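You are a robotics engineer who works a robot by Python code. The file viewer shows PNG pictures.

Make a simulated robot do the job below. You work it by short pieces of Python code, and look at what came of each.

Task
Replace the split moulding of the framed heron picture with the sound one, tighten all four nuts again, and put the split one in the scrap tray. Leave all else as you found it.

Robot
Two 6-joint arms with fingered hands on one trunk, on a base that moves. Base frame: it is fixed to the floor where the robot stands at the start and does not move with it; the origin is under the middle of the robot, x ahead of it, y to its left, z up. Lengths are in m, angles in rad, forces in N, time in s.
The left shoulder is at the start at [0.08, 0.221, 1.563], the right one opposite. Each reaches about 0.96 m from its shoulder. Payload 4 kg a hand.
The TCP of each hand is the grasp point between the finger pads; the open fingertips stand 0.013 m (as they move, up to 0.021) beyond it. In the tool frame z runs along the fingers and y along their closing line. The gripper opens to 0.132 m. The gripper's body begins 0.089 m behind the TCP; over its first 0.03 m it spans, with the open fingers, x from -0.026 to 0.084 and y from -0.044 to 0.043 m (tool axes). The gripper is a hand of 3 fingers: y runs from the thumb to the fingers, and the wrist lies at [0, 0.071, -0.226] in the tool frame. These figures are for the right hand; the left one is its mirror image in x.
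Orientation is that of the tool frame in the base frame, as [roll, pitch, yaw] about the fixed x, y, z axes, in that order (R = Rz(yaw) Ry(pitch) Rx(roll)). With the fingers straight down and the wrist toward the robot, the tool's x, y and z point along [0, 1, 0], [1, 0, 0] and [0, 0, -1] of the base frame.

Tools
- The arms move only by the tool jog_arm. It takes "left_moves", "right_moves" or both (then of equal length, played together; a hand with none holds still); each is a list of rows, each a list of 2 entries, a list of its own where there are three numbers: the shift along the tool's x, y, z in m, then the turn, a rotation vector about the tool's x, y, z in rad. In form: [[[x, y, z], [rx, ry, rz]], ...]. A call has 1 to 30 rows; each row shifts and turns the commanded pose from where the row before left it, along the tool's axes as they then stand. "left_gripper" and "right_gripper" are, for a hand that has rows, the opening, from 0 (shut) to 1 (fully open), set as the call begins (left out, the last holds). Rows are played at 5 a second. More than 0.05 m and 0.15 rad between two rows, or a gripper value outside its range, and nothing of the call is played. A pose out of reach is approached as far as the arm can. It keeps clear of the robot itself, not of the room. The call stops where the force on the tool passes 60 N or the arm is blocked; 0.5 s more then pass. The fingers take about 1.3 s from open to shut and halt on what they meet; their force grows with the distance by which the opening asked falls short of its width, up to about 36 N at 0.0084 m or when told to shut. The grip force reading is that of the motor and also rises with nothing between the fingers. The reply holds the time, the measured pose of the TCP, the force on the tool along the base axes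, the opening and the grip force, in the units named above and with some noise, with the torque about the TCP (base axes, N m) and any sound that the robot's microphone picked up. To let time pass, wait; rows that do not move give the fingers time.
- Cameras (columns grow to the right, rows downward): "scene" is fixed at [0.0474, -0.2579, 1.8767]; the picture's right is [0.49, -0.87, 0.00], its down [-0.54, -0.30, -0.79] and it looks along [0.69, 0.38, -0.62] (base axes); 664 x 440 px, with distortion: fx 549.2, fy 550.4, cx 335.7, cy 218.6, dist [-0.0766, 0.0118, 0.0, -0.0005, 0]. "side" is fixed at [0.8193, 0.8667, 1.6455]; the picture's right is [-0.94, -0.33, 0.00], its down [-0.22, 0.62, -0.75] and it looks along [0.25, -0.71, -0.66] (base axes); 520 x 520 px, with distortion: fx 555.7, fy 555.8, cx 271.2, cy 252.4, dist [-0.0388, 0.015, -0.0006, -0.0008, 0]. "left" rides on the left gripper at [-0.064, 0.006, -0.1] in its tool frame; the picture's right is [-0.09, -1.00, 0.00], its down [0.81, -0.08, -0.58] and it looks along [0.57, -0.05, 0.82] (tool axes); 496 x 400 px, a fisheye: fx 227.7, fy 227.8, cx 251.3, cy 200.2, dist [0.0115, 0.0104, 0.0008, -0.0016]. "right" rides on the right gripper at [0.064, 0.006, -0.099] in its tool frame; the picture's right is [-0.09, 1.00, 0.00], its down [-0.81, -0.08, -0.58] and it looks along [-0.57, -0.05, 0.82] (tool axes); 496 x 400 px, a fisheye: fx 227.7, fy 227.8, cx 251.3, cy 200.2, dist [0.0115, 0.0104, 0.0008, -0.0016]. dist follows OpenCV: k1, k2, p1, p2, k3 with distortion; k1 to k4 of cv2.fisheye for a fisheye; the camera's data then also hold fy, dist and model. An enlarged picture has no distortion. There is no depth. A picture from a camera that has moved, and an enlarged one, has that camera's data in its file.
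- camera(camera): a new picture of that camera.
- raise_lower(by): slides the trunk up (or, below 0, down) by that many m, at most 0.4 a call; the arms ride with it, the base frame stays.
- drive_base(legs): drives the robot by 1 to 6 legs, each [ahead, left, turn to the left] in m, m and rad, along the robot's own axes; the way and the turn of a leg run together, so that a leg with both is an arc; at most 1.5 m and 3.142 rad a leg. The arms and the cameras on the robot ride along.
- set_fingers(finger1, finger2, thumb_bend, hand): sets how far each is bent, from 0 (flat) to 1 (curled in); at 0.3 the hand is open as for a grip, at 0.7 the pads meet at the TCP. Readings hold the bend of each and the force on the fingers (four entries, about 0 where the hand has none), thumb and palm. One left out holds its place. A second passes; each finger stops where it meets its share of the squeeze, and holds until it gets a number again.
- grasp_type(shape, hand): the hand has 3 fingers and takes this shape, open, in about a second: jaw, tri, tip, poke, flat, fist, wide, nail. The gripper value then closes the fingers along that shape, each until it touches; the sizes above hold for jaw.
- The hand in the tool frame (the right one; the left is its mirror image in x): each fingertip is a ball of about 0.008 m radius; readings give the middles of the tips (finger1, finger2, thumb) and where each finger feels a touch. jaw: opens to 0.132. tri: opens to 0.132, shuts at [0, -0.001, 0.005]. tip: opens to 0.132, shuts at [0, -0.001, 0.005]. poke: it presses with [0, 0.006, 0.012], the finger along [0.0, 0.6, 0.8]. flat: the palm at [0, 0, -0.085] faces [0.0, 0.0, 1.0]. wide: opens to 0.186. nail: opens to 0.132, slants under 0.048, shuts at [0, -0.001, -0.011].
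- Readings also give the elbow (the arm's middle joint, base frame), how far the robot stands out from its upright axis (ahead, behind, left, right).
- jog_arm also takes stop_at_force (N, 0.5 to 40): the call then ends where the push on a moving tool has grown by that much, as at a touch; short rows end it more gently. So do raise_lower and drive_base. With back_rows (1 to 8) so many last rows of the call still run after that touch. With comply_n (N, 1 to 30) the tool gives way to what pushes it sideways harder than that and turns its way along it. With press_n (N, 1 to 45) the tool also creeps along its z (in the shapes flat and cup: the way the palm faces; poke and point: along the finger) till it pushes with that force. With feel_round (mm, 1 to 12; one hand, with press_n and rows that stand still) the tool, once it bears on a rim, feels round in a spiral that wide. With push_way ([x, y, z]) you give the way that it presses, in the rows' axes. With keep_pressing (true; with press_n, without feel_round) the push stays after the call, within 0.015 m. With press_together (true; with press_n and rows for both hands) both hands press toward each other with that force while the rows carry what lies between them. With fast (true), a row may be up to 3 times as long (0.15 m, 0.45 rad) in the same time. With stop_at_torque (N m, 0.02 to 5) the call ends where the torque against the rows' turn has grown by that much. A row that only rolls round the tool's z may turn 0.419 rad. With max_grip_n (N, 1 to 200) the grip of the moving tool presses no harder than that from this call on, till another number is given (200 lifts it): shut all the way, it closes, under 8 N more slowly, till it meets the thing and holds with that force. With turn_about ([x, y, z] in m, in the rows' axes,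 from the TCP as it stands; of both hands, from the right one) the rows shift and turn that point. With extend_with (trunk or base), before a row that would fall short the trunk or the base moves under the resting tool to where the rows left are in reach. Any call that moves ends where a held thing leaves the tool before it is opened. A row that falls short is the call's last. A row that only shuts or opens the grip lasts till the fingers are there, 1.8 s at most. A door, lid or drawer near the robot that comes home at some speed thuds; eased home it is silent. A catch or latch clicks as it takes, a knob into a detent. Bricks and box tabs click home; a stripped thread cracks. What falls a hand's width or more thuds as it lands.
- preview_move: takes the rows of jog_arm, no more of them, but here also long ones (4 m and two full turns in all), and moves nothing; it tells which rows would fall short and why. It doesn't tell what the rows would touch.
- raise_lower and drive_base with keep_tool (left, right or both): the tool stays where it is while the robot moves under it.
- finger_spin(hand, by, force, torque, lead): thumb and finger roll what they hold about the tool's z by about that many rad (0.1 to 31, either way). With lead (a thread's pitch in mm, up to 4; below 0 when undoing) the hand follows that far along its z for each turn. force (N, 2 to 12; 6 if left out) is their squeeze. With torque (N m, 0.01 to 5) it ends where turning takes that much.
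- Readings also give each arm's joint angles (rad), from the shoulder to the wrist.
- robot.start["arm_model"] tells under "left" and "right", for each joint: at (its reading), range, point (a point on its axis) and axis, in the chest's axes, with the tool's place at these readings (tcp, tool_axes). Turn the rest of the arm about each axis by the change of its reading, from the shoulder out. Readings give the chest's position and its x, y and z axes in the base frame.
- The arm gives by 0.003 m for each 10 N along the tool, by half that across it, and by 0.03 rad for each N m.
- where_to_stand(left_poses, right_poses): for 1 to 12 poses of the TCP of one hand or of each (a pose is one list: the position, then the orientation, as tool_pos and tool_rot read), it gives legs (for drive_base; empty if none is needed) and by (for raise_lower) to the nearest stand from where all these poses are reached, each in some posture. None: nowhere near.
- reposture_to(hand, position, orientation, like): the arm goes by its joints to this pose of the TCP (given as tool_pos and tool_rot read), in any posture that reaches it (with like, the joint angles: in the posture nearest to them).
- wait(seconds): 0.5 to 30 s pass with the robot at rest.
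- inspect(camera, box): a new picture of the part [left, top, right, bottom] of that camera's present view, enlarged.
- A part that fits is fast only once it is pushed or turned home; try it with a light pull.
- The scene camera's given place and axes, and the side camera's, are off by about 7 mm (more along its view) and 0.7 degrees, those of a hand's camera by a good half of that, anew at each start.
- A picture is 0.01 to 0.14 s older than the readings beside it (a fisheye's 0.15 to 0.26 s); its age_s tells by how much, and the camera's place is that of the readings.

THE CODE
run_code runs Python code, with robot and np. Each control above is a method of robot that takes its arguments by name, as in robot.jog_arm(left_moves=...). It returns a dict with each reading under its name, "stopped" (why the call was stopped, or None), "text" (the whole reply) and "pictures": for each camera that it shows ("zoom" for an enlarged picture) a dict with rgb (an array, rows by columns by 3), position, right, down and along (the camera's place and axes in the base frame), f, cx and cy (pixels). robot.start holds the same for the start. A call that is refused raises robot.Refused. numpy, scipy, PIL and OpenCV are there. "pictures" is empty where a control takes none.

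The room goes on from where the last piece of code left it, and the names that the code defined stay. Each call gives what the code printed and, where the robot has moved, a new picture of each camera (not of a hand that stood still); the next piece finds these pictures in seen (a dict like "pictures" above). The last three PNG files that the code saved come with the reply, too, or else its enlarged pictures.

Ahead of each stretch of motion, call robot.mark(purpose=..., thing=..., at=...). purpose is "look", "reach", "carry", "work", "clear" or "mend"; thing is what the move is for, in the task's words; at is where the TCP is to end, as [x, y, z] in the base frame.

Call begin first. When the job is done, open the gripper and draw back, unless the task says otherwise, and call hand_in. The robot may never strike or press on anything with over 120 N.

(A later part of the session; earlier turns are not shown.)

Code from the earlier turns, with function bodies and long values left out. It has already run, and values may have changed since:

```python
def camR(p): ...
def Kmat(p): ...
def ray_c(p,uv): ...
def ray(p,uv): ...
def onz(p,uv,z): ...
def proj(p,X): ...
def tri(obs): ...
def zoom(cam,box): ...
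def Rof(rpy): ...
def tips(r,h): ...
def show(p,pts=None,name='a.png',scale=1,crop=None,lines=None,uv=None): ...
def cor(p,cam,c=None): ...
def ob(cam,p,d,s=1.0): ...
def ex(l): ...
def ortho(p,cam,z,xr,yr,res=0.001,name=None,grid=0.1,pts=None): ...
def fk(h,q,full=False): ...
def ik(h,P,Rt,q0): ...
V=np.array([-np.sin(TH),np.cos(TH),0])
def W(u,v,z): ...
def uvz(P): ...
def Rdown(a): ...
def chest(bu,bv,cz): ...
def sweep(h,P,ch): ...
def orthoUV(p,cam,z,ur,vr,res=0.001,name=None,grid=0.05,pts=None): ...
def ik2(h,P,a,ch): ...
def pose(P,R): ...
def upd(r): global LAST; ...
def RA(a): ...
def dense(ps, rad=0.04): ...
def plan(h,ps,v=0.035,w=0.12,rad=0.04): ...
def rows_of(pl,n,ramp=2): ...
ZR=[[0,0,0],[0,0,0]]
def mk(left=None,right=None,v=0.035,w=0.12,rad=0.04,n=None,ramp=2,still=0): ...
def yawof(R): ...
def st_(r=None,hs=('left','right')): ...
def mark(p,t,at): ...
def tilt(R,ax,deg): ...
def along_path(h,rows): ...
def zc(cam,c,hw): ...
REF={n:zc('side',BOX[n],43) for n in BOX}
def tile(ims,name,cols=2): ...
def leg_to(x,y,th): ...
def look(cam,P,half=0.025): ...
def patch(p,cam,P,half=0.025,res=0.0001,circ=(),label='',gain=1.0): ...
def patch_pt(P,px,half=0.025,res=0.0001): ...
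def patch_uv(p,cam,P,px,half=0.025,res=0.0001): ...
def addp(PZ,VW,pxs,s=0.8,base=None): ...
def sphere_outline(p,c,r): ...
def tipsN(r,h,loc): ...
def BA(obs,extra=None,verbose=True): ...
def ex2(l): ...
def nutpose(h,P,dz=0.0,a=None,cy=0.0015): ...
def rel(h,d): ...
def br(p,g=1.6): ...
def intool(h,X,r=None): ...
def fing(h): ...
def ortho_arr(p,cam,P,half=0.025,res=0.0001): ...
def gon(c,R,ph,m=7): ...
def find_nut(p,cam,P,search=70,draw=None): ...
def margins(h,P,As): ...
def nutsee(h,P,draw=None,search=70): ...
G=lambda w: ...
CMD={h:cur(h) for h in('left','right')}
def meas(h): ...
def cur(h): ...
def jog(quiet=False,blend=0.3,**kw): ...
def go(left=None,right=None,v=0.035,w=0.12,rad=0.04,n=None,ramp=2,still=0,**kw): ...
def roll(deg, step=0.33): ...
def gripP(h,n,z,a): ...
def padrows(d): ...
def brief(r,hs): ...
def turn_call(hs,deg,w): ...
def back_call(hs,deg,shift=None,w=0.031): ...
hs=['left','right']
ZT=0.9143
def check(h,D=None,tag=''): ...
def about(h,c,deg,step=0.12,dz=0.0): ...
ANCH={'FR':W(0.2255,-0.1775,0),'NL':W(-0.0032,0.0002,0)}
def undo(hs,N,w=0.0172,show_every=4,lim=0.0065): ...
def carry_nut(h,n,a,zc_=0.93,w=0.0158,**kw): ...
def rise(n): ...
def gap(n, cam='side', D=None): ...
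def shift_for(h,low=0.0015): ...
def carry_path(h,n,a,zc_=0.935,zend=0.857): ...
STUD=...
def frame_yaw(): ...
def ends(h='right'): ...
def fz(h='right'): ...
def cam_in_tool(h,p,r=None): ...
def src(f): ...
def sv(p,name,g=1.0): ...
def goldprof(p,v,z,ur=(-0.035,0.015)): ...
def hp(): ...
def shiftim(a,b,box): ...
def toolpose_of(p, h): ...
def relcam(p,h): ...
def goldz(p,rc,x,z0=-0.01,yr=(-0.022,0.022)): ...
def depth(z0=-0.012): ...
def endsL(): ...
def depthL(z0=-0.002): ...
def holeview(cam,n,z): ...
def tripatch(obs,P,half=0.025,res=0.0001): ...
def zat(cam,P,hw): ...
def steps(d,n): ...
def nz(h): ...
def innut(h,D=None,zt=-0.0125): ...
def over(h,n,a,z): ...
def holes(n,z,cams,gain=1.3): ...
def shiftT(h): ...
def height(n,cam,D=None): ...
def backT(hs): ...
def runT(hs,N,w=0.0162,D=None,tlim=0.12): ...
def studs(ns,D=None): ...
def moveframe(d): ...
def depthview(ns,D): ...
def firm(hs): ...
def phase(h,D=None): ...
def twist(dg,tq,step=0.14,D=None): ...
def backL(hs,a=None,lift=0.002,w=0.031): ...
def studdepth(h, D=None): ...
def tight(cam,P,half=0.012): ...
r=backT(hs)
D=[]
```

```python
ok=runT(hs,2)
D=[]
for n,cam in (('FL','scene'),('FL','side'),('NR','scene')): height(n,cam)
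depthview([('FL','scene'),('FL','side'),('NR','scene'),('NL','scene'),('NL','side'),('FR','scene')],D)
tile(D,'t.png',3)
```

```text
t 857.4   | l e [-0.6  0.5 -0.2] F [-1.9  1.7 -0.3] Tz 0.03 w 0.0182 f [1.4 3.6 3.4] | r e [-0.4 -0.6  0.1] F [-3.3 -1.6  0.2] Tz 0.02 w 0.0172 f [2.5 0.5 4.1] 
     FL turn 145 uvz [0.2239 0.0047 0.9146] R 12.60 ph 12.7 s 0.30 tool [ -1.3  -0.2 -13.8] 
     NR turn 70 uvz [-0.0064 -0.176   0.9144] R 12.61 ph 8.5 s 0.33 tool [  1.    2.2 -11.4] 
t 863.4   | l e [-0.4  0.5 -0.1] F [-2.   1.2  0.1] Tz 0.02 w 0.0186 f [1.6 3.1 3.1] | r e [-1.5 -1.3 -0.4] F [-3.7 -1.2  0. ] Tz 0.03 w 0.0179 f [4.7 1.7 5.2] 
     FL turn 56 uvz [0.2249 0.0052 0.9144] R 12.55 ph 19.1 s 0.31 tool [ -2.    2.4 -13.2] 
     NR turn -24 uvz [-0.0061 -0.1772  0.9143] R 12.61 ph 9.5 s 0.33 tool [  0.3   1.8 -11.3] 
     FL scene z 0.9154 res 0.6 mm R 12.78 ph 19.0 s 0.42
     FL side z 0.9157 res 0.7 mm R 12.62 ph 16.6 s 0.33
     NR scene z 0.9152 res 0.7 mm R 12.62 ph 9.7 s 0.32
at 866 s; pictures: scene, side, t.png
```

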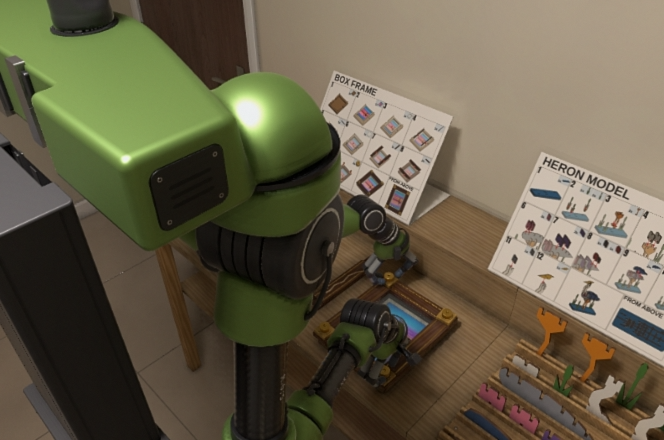

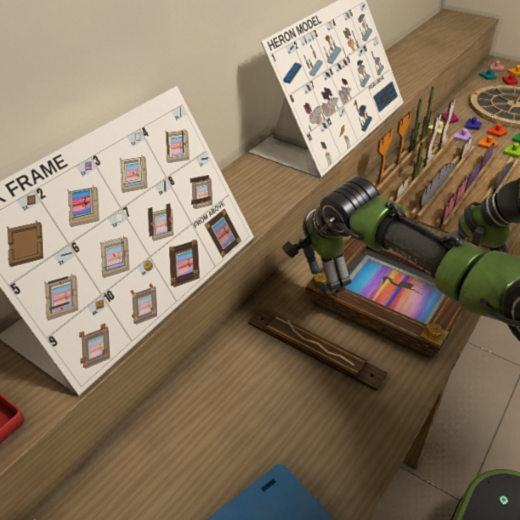

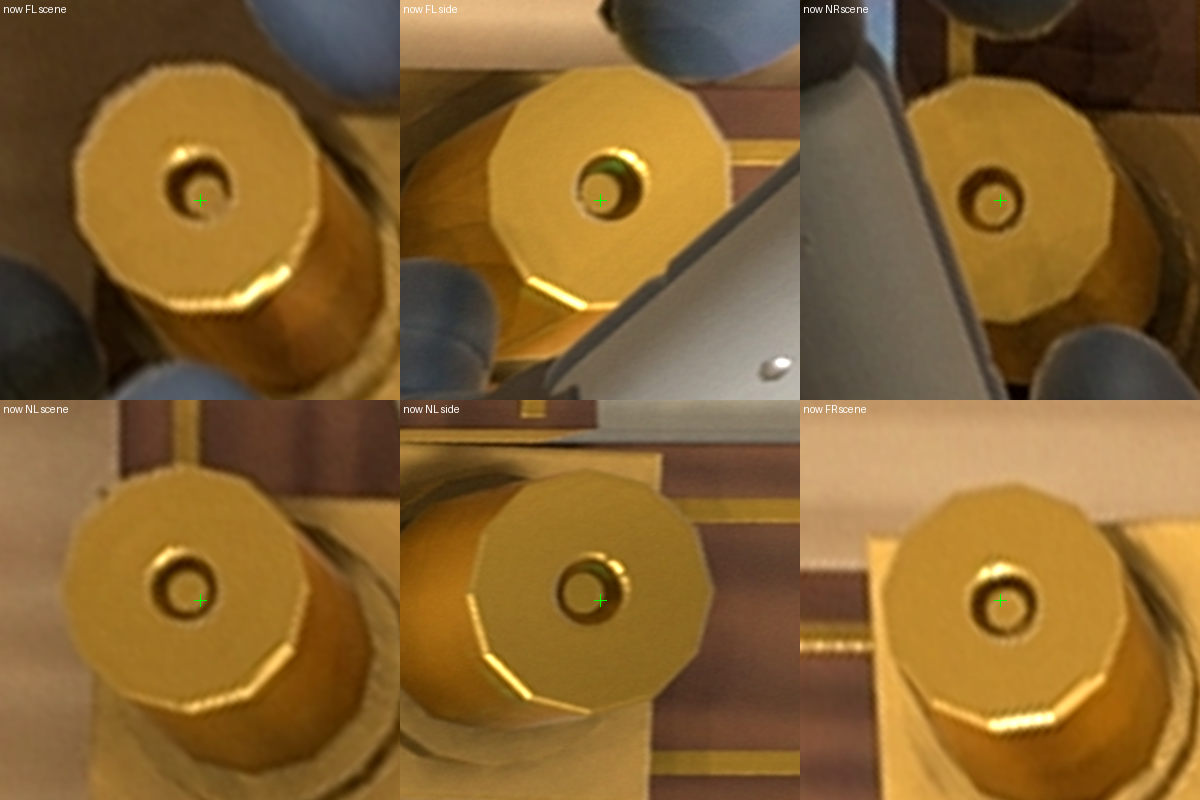

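```python
D=[]
r=firm(hs)
print([phase(h) for h in hs])
r=twist({'left':88,'right':92},0.19,0.14,D)
for h in hs: print(h,r[h+'_ft_torque'],r.get(h+'_mean torque'))
depthview([('FL','side'),('NR','scene'),('NL','scene'),('FR','scene')],D)
tile(D,'t.png',3)
```

```text
t 869.3   | l e [ 2.9 -1.2  0.7] F [ 1.3 -0.5  0.1] Tz 0.05 w 0.0168 f [ 7.5  4.7 13.2] | r e [ 0.3 -0.6  0.3] F [-0.   0.2  0.2] Tz -0.03 w 0.0172 f [3.4 4.1 9.9] 
[(np.float64(16.8), np.float64(0.27)), (np.float64(10.5), np.float64(0.27))]
t 873.7 stopped in row 13 (right hand): the torque grew by the amount asked; the commanded pose is now the measured one  | l e [0. 0. 0.] F [-1.6  2.6  1.5] Tz 0.03 w 0.0169 f [ 9.3  9.2 12.2] | r e [0. 0. 0.] F [-0.8 -3.1  0.9] Tz 0.18 w 0.0171 f [11.3  7.5 15.3] ['stopped in row 13 (right hand): the torque grew by the amount asked; the commanded pose is now the measured one']
     FL a 151.2 -> 63.0 T [0.06, -0.1, 0.03] phase (np.float64(18.6), np.float64(0.47))
     NR a 181.2 -> 89.7 T [0.08, 0.06, 0.18] phase (np.float64(14.7), np.float64(0.37))
left [0.06, -0.1, 0.03] None
right [0.08, 0.06, 0.18] None
at 874 s; pictures: scene, right, left, side, t.png
```

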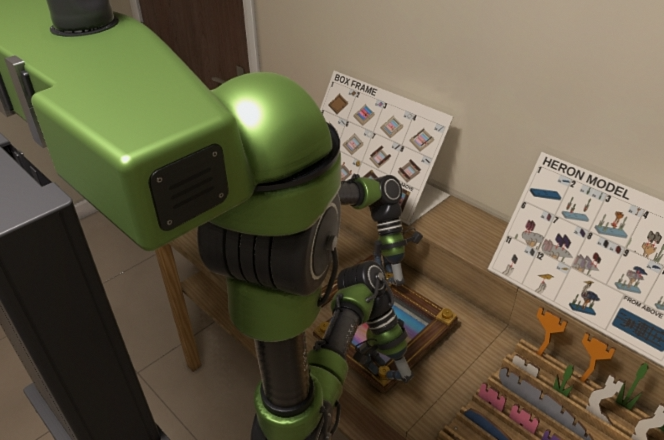

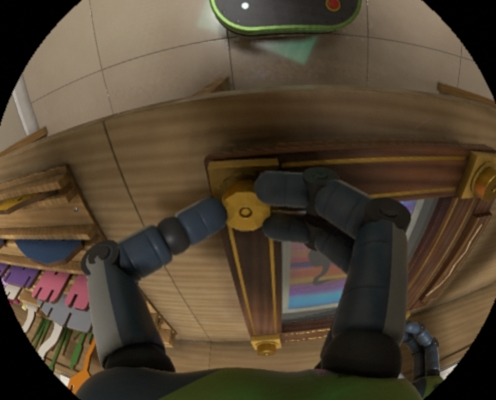

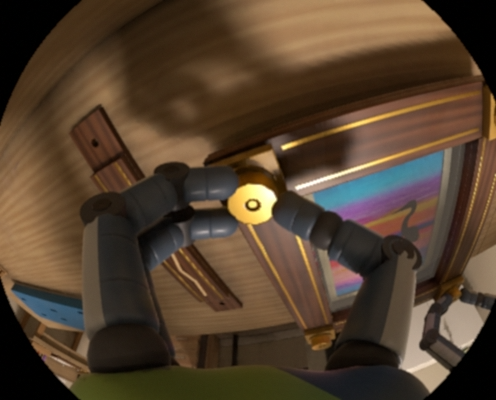

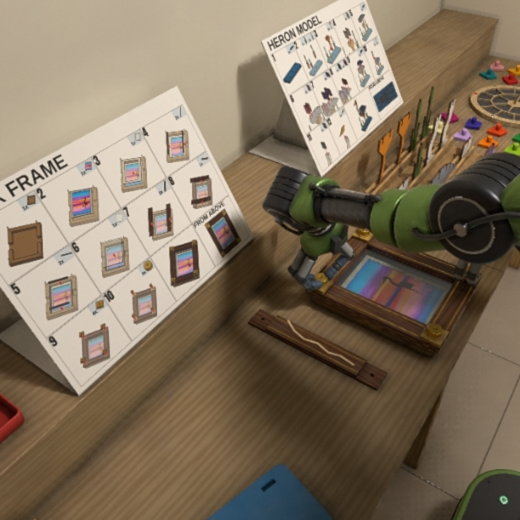

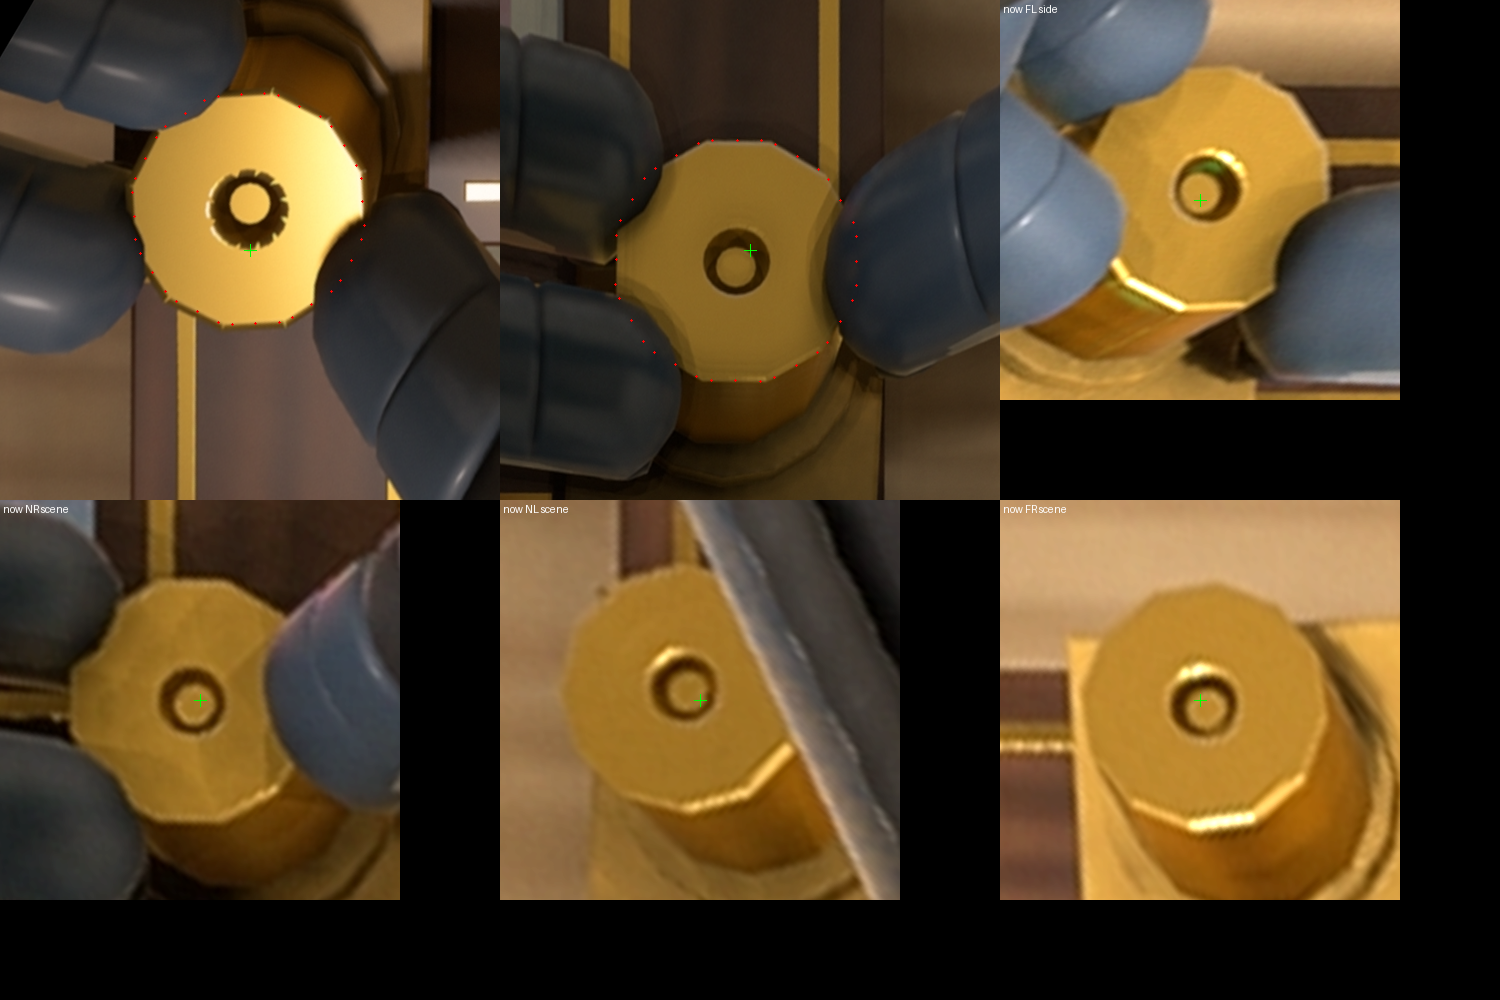

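```python
D=[]
r=backL(['left']);brief(r,['left'])
r=firm(['left'])
print(phase('left'))
r=twist({'left':88},0.19,0.14,D)
print(r['right_ft_torque'],r['right_ft_force'],phase('right',D))
depthview([('FL','side'),('NR','scene'),('NL','scene'),('FR','scene')],D)
tile(D,'t.png',3)
```

```text
t 876.7   | l e [ 0.7 -0.8  1.4] F [0.  0.5 0.3] Tz 0.04 w 0.0310 f [0. 0. 0.] 
t 878.7   | l e [ 0.9 -0.7  1. ] F [ 1.2 -0.8  0.2] Tz 0.03 w 0.0170 f [ 5.5  5.4 13.4] 
(np.float64(16.7), np.float64(0.27))
t 882.2   | l e [-0.3  0.7  0.8] F [-3.1  0.7  1.9] Tz 0.19 w 0.0169 f [ 7.4 11.3 15. ] 
     FL a 150.9 -> 63.0 T [0.11, -0.1, 0.19] phase (np.float64(23.3), np.float64(0.47))
[0.05, 0.07, 0.12] [0.0, -1.5, 0.8] (np.float64(14.7), np.float64(0.37))
at 882 s; pictures: scene, side, t.png
```

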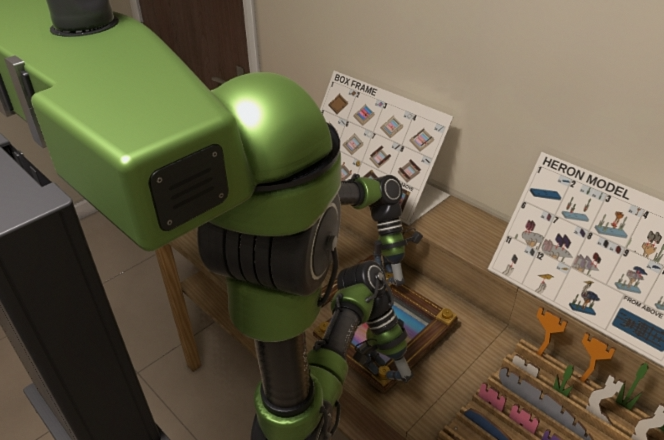

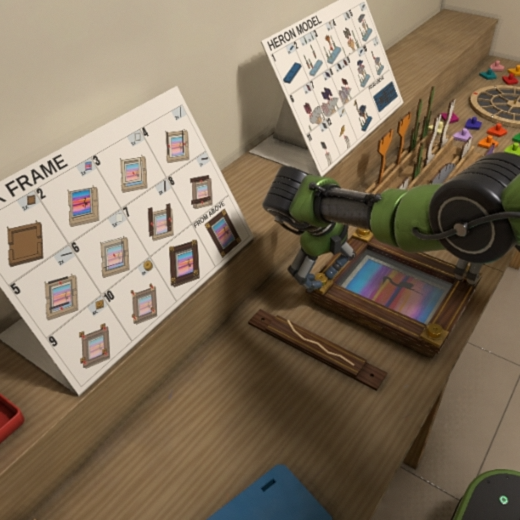

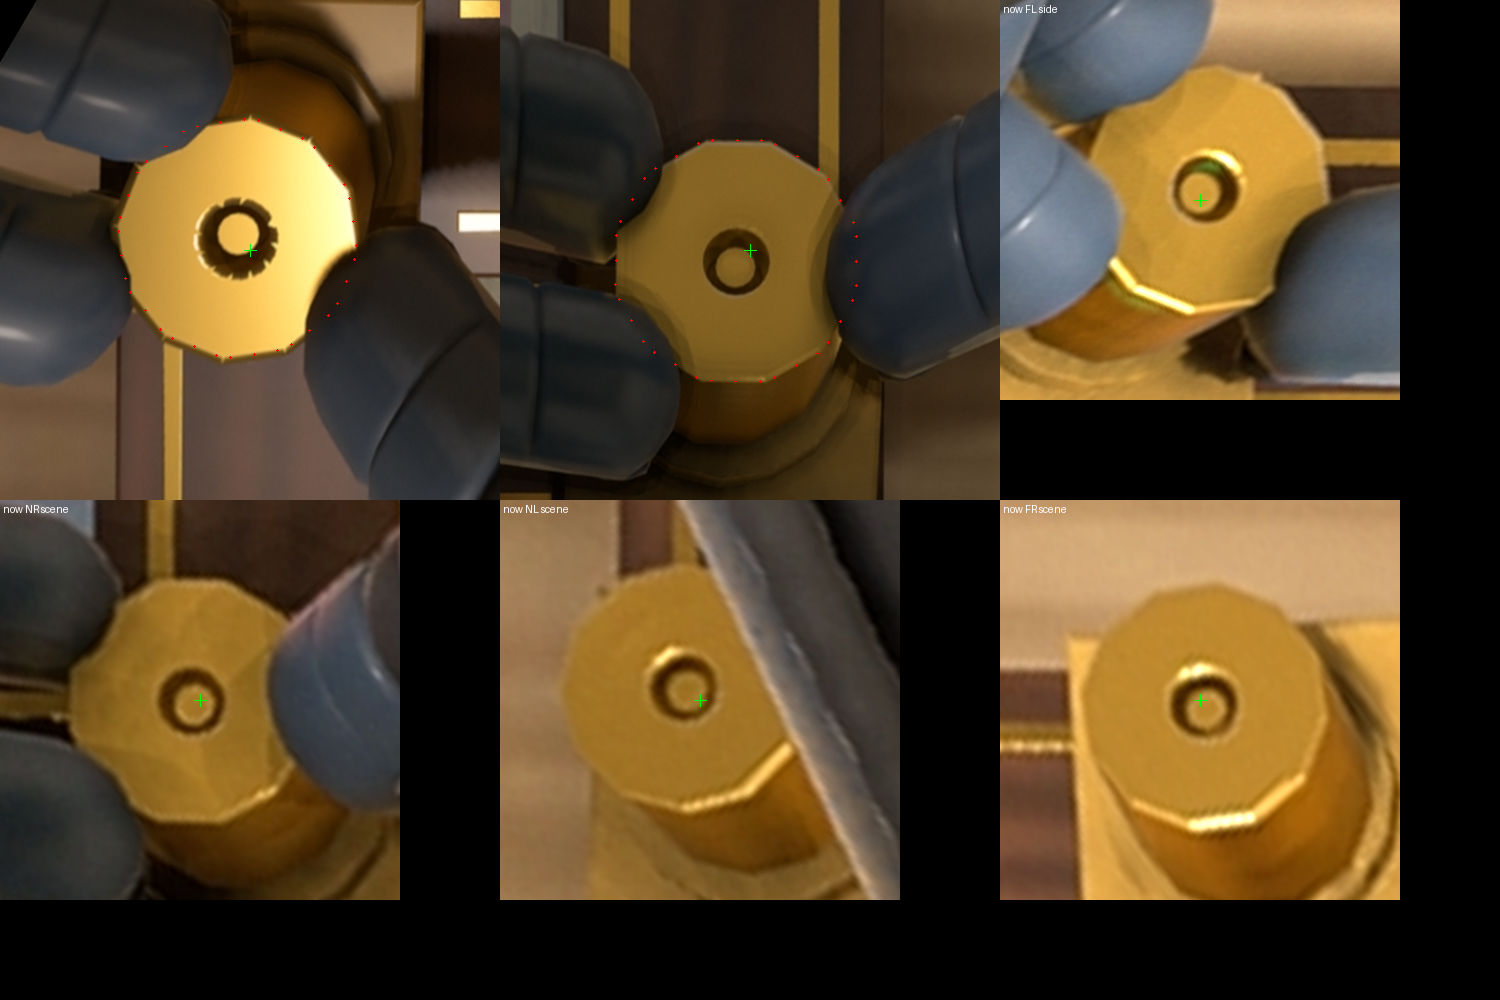

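```python
D=[]
r=backL(hs,{'left':118,'right':138});brief(r,hs)
print([phase(h) for h in hs])
r=firm(hs)
print([phase(h) for h in hs])
r=twist({'left':34,'right':27},0.25,0.09,D)
tile(D,'t.png',3)
```

```text
t 885.0   | l e [0.1 0.9 0.4] F [-0.3  0.4  0.5] Tz 0.03 w 0.0317 f [0.  0.1 0.1] | r e [ 0.7 -0.3 -0.1] F [-0.2  0.5 -0.4] Tz 0.01 w 0.0320 f [0.1 0.  0.1] 
[(np.float64(23.3), np.float64(0.45)), (np.float64(15.0), np.float64(0.47))]
t 887.0   | l e [0.1 0.6 0.4] F [ 0.4 -0.4  0. ] Tz 0.01 w 0.0178 f [4.5 2.4 7.7] | r e [ 0.5 -0.3 -0.1] F [-0.3  0.1  0.1] Tz 0.03 w 0.0184 f [4.8 3.2 7.3] 
[(np.float64(23.8), np.float64(0.48)), (np.float64(14.7), np.float64(0.32))]
t 890.5   | l e [-0.6  0.6  0.3] F [-3.6  1.7 -0.2] Tz 0.08 w 0.0166 f [ 8.7  5.4 10.6] | r e [0. 0. 1.] F [-2.9 -0.2  0.5] Tz 0.29 w 0.0170 f [14.5  7.2 13. ] 
     FL a 118.0 -> 84.1 T [0.08, -0.11, 0.08] phase (np.float64(7.0), np.float64(0.53))
     NR a 137.9 -> 111.2 T [0.05, 0.05, 0.29] phase (np.float64(27.1), np.float64(0.36))
at 891 s; pictures: scene, right, left, side, t.png
```

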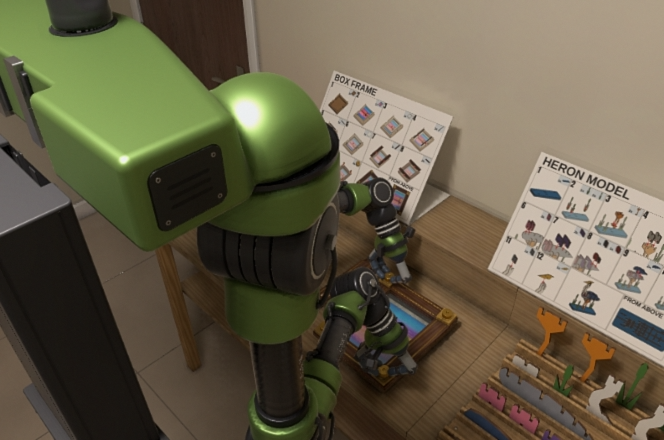

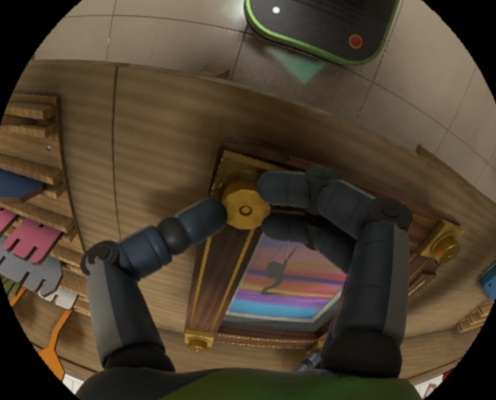

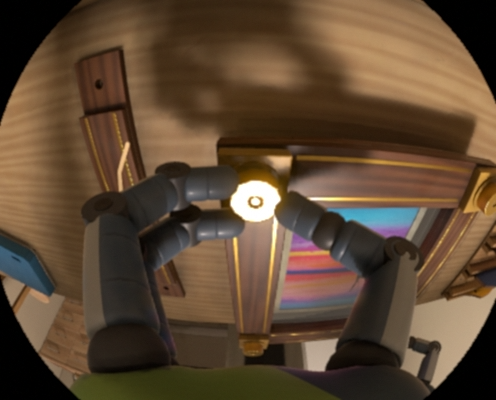

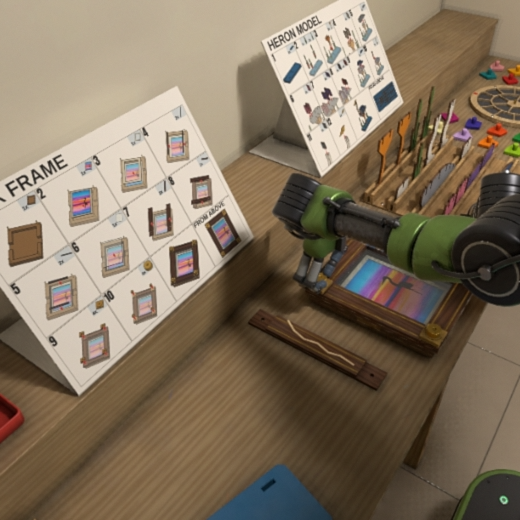

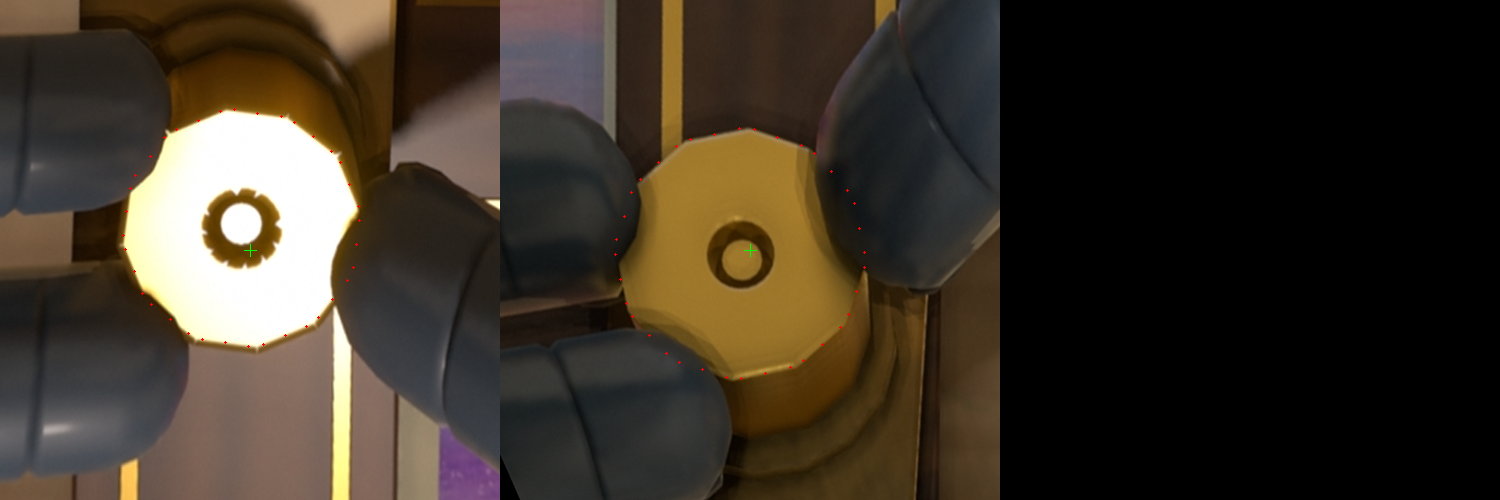

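```python
D=[]
r=twist({'left':20},0.2,0.07,D)
print(r['right_ft_torque'],phase('right',D))
tile(D,'t.png',3)
```

```text
t 892.8   | l e [ 1.2  1.2 -0.2] F [-2.5  2.4 -0.4] Tz 0.22 w 0.0151 f [10.3  4.4 10.9] 
     FL a 84.1 -> 64.3 T [0.01, -0.06, 0.22] phase (np.float64(5.3), np.float64(0.48))
[-0.03, 0.07, 0.15] (np.float64(26.1), np.float64(0.36))
at 893 s; pictures: scene, left, side, t.png
```

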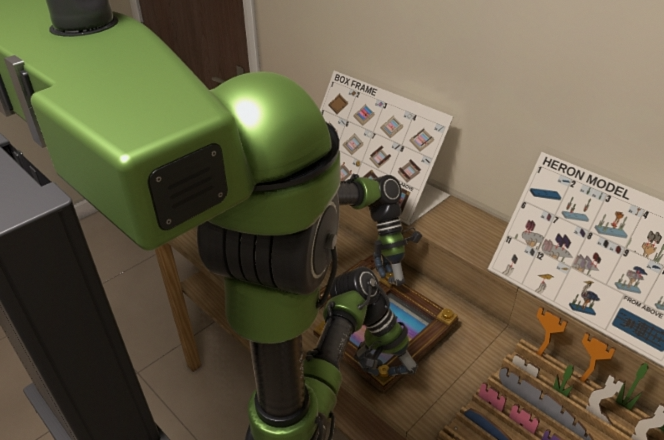

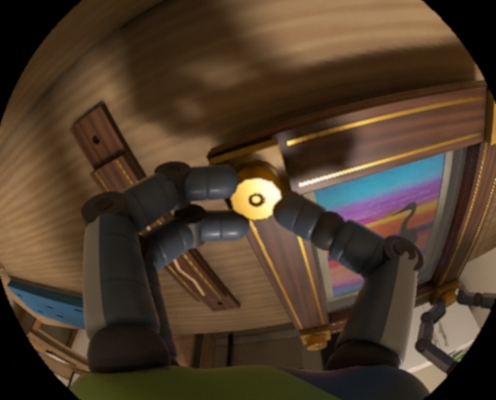

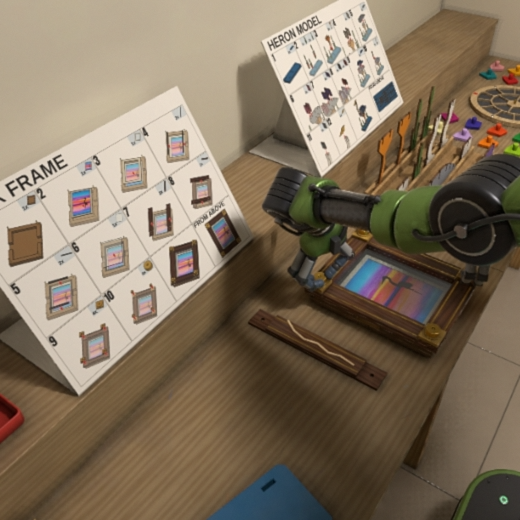

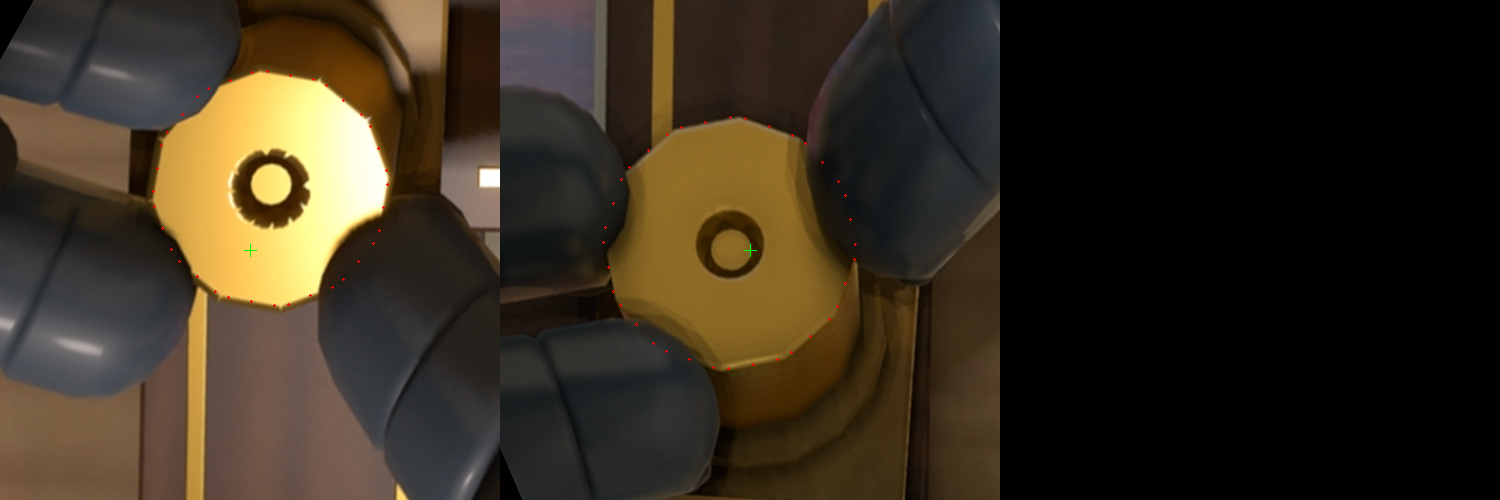

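```python
D=[]
for n,cam in (('FL','side'),('FL','scene'),('NR','scene'),('NL','scene'),('NL','side'),('FR','scene')):
    P=STUD[n]*[1,1,0]+[0,0,ZT];p=look(cam,P);X,R_,ph,s=find_nut(p,cam,P,60,D);print(n,cam,np.round((uvz(X)-uvz(P))*1e3,1),round(R_*1e3,2),round(ph,1),round(s,2))
for n in STUD:
    P=STUD[n]*[1,1,0]+[0,0,ZT];X,R_,ph,s=find_nut(REF[n],'side',P,100);print('start',n,np.round((uvz(X)-uvz(P))*1e3,1),round(R_*1e3,2),round(ph,1),round(s,2))
print(uvz(CMD['left'][0]),uvz(meas('left')[0]),uvz(ANCH['FL']))
D.append(nz('left'))
tile(D,'t.png',4)
```

```text
FL side [ 4.2 -2.   0. ] 12.62 5.4 0.29
FL scene [ 3.2 -1.6  0. ] 12.0 1.1 0.2
NR scene [0.8 2.4 0. ] 12.64 26.3 0.34
NL scene [4.1 2.8 0. ] 12.39 28.4 0.22
NL side [4.  2.6 0. ] 12.49 29.1 0.32
FR scene [ 0.1 -1.7  0. ] 12.52 24.7 0.32
start NL [ 5.6 -3.   0. ] 12.53 28.3 0.33
start FL [ 5.9 -4.8  0. ] 12.62 27.9 0.34
start FR [ 4.1 -4.   0. ] 12.46 0.7 0.31
start NR [ 4.2 -2.6  0. ] 12.46 29.1 0.36
[0.2236 0.0038 0.9008] [0.2248 0.005  0.9006] [0.2236 0.0038 0.    ]
at 893 s; pictures: t.png
```

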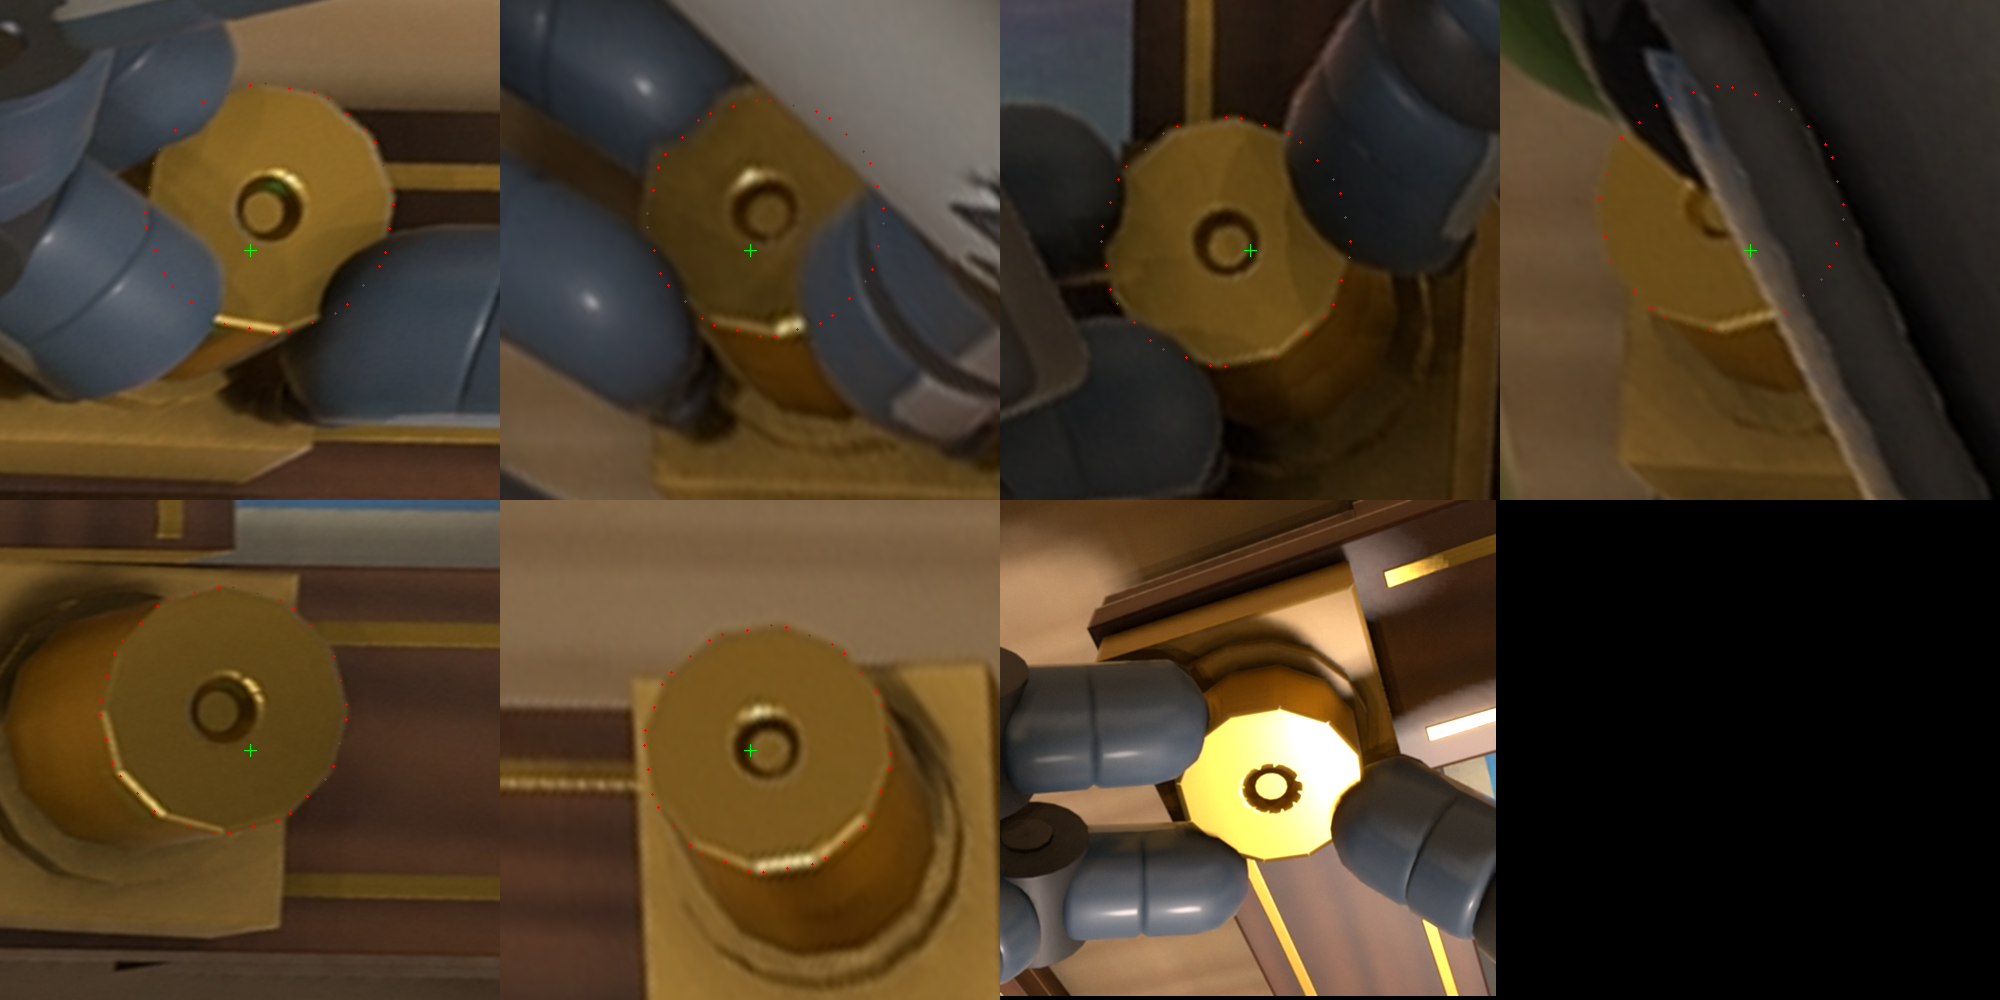

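```python
moveframe({'FL':(3.5,-1.7),'NL':(4.0,2.7),'NR':(0.6,2.4),'FR':(0.1,-1.7)})
ANCH['FL']=STUD['FL']*[1,1,0]-RA(100)@np.array([0.0003,0.0013,0])
D=[]
r=backL(['left'],{'left':110});brief(r,hs)
for n,cam in (('FL','side'),('FL','scene')):
    P=STUD[n]*[1,1,0]+[0,0,ZT];p=look(cam,P);X,R_,ph,s=find_nut(p,cam,P,60,D);print(n,cam,np.round((uvz(X)-uvz(P))*1e3,1),round(R_*1e3,2),round(ph,1),round(s,2))
D.append(nz('left'))
tile(D,'t.png',3)
```

```text
t 895.7   | l e [1.2 0.1 0.4] F [0.3 0.6 0.3] Tz -0.01 w 0.0319 f [0. 0. 0.] | r e [0.9 0.6 1.4] F [-1.3  3.   1.8] Tz 0.17 w 0.0170 f [12.7  7.7 12.1] 
FL side [-6.1 -0.2  0. ] 12.07 10.2 0.17
FL scene [1.2 0.8 0. ] 12.29 5.7 0.33
at 896 s; pictures: scene, left, side, t.png
```

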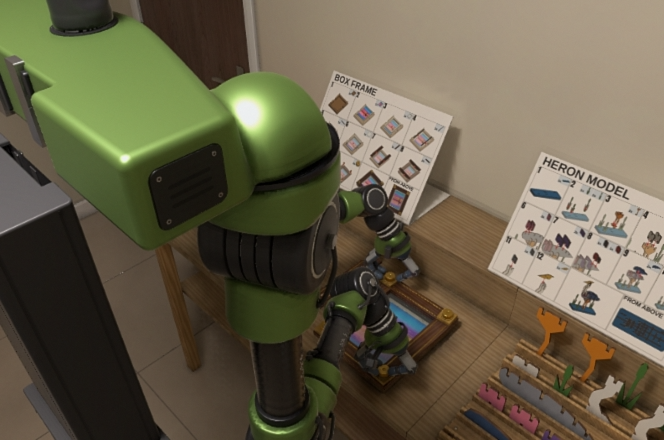

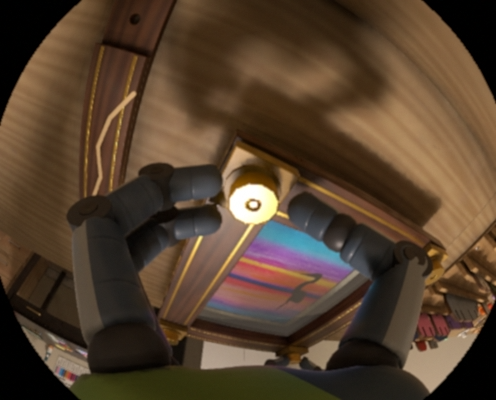

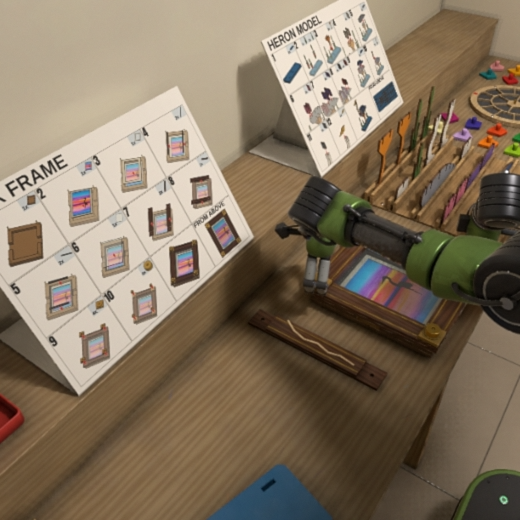

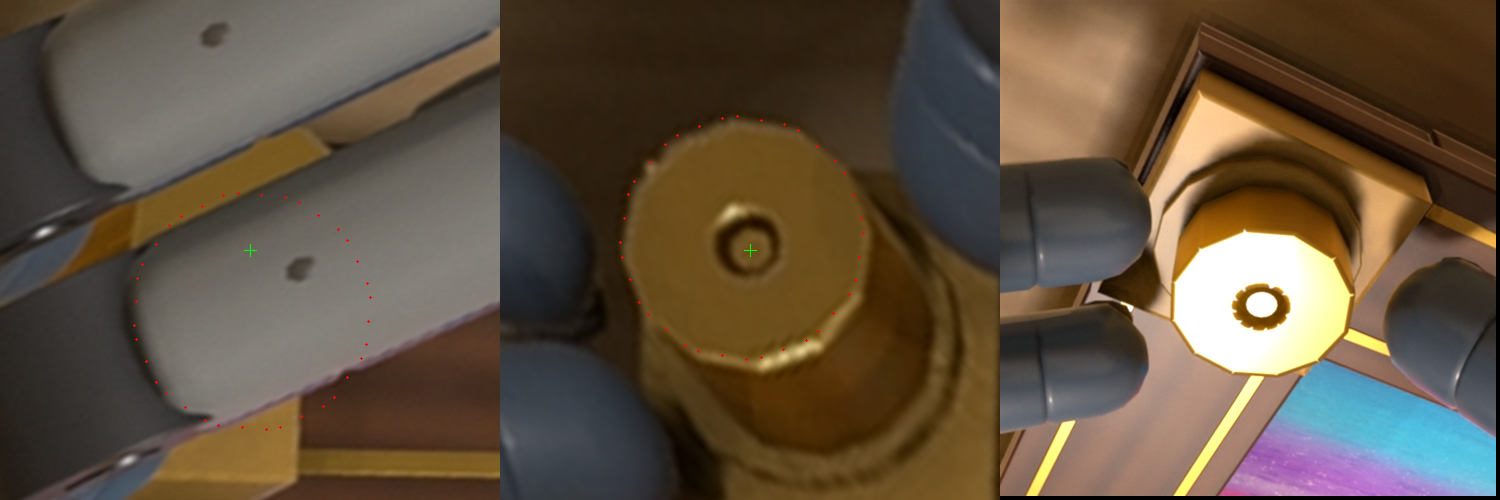

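```python
D=[]
r=jog(quiet=True,blend=0,max_grip_n=18,left_moves=[ZR]*9,left_gripper=G(0.009));brief(r,hs)
r=twist({'left':21},0.27,0.07,D)
print(r['right_ft_torque'],phase('right',D))
D.append(nz('left'))
tile(D,'t.png',3)
```

```text
t 898.2   | l e [1.1 0.  0.2] F [-0.2 -0.5  0.1] Tz -0.02 w 0.0175 f [5.8 3.5 9.9] | r e [0.9 0.5 1.4] F [-1.2  2.9  1.3] Tz 0.20 w 0.0164 f [13.4  8.2 13.3] 
t 901.1   | l e [-0.3  1.1  1. ] F [-4.9 -0.1  0.5] Tz 0.29 w 0.0170 f [ 8.9 15.2 17. ] 
     FL a 110.1 -> 89.4 T [0.11, 0.02, 0.29] phase (np.float64(28.6), np.float64(0.53))
[-0.1, 0.05, 0.15] (np.float64(26.2), np.float64(0.37))
at 901 s; pictures: scene, left, side, t.png
```

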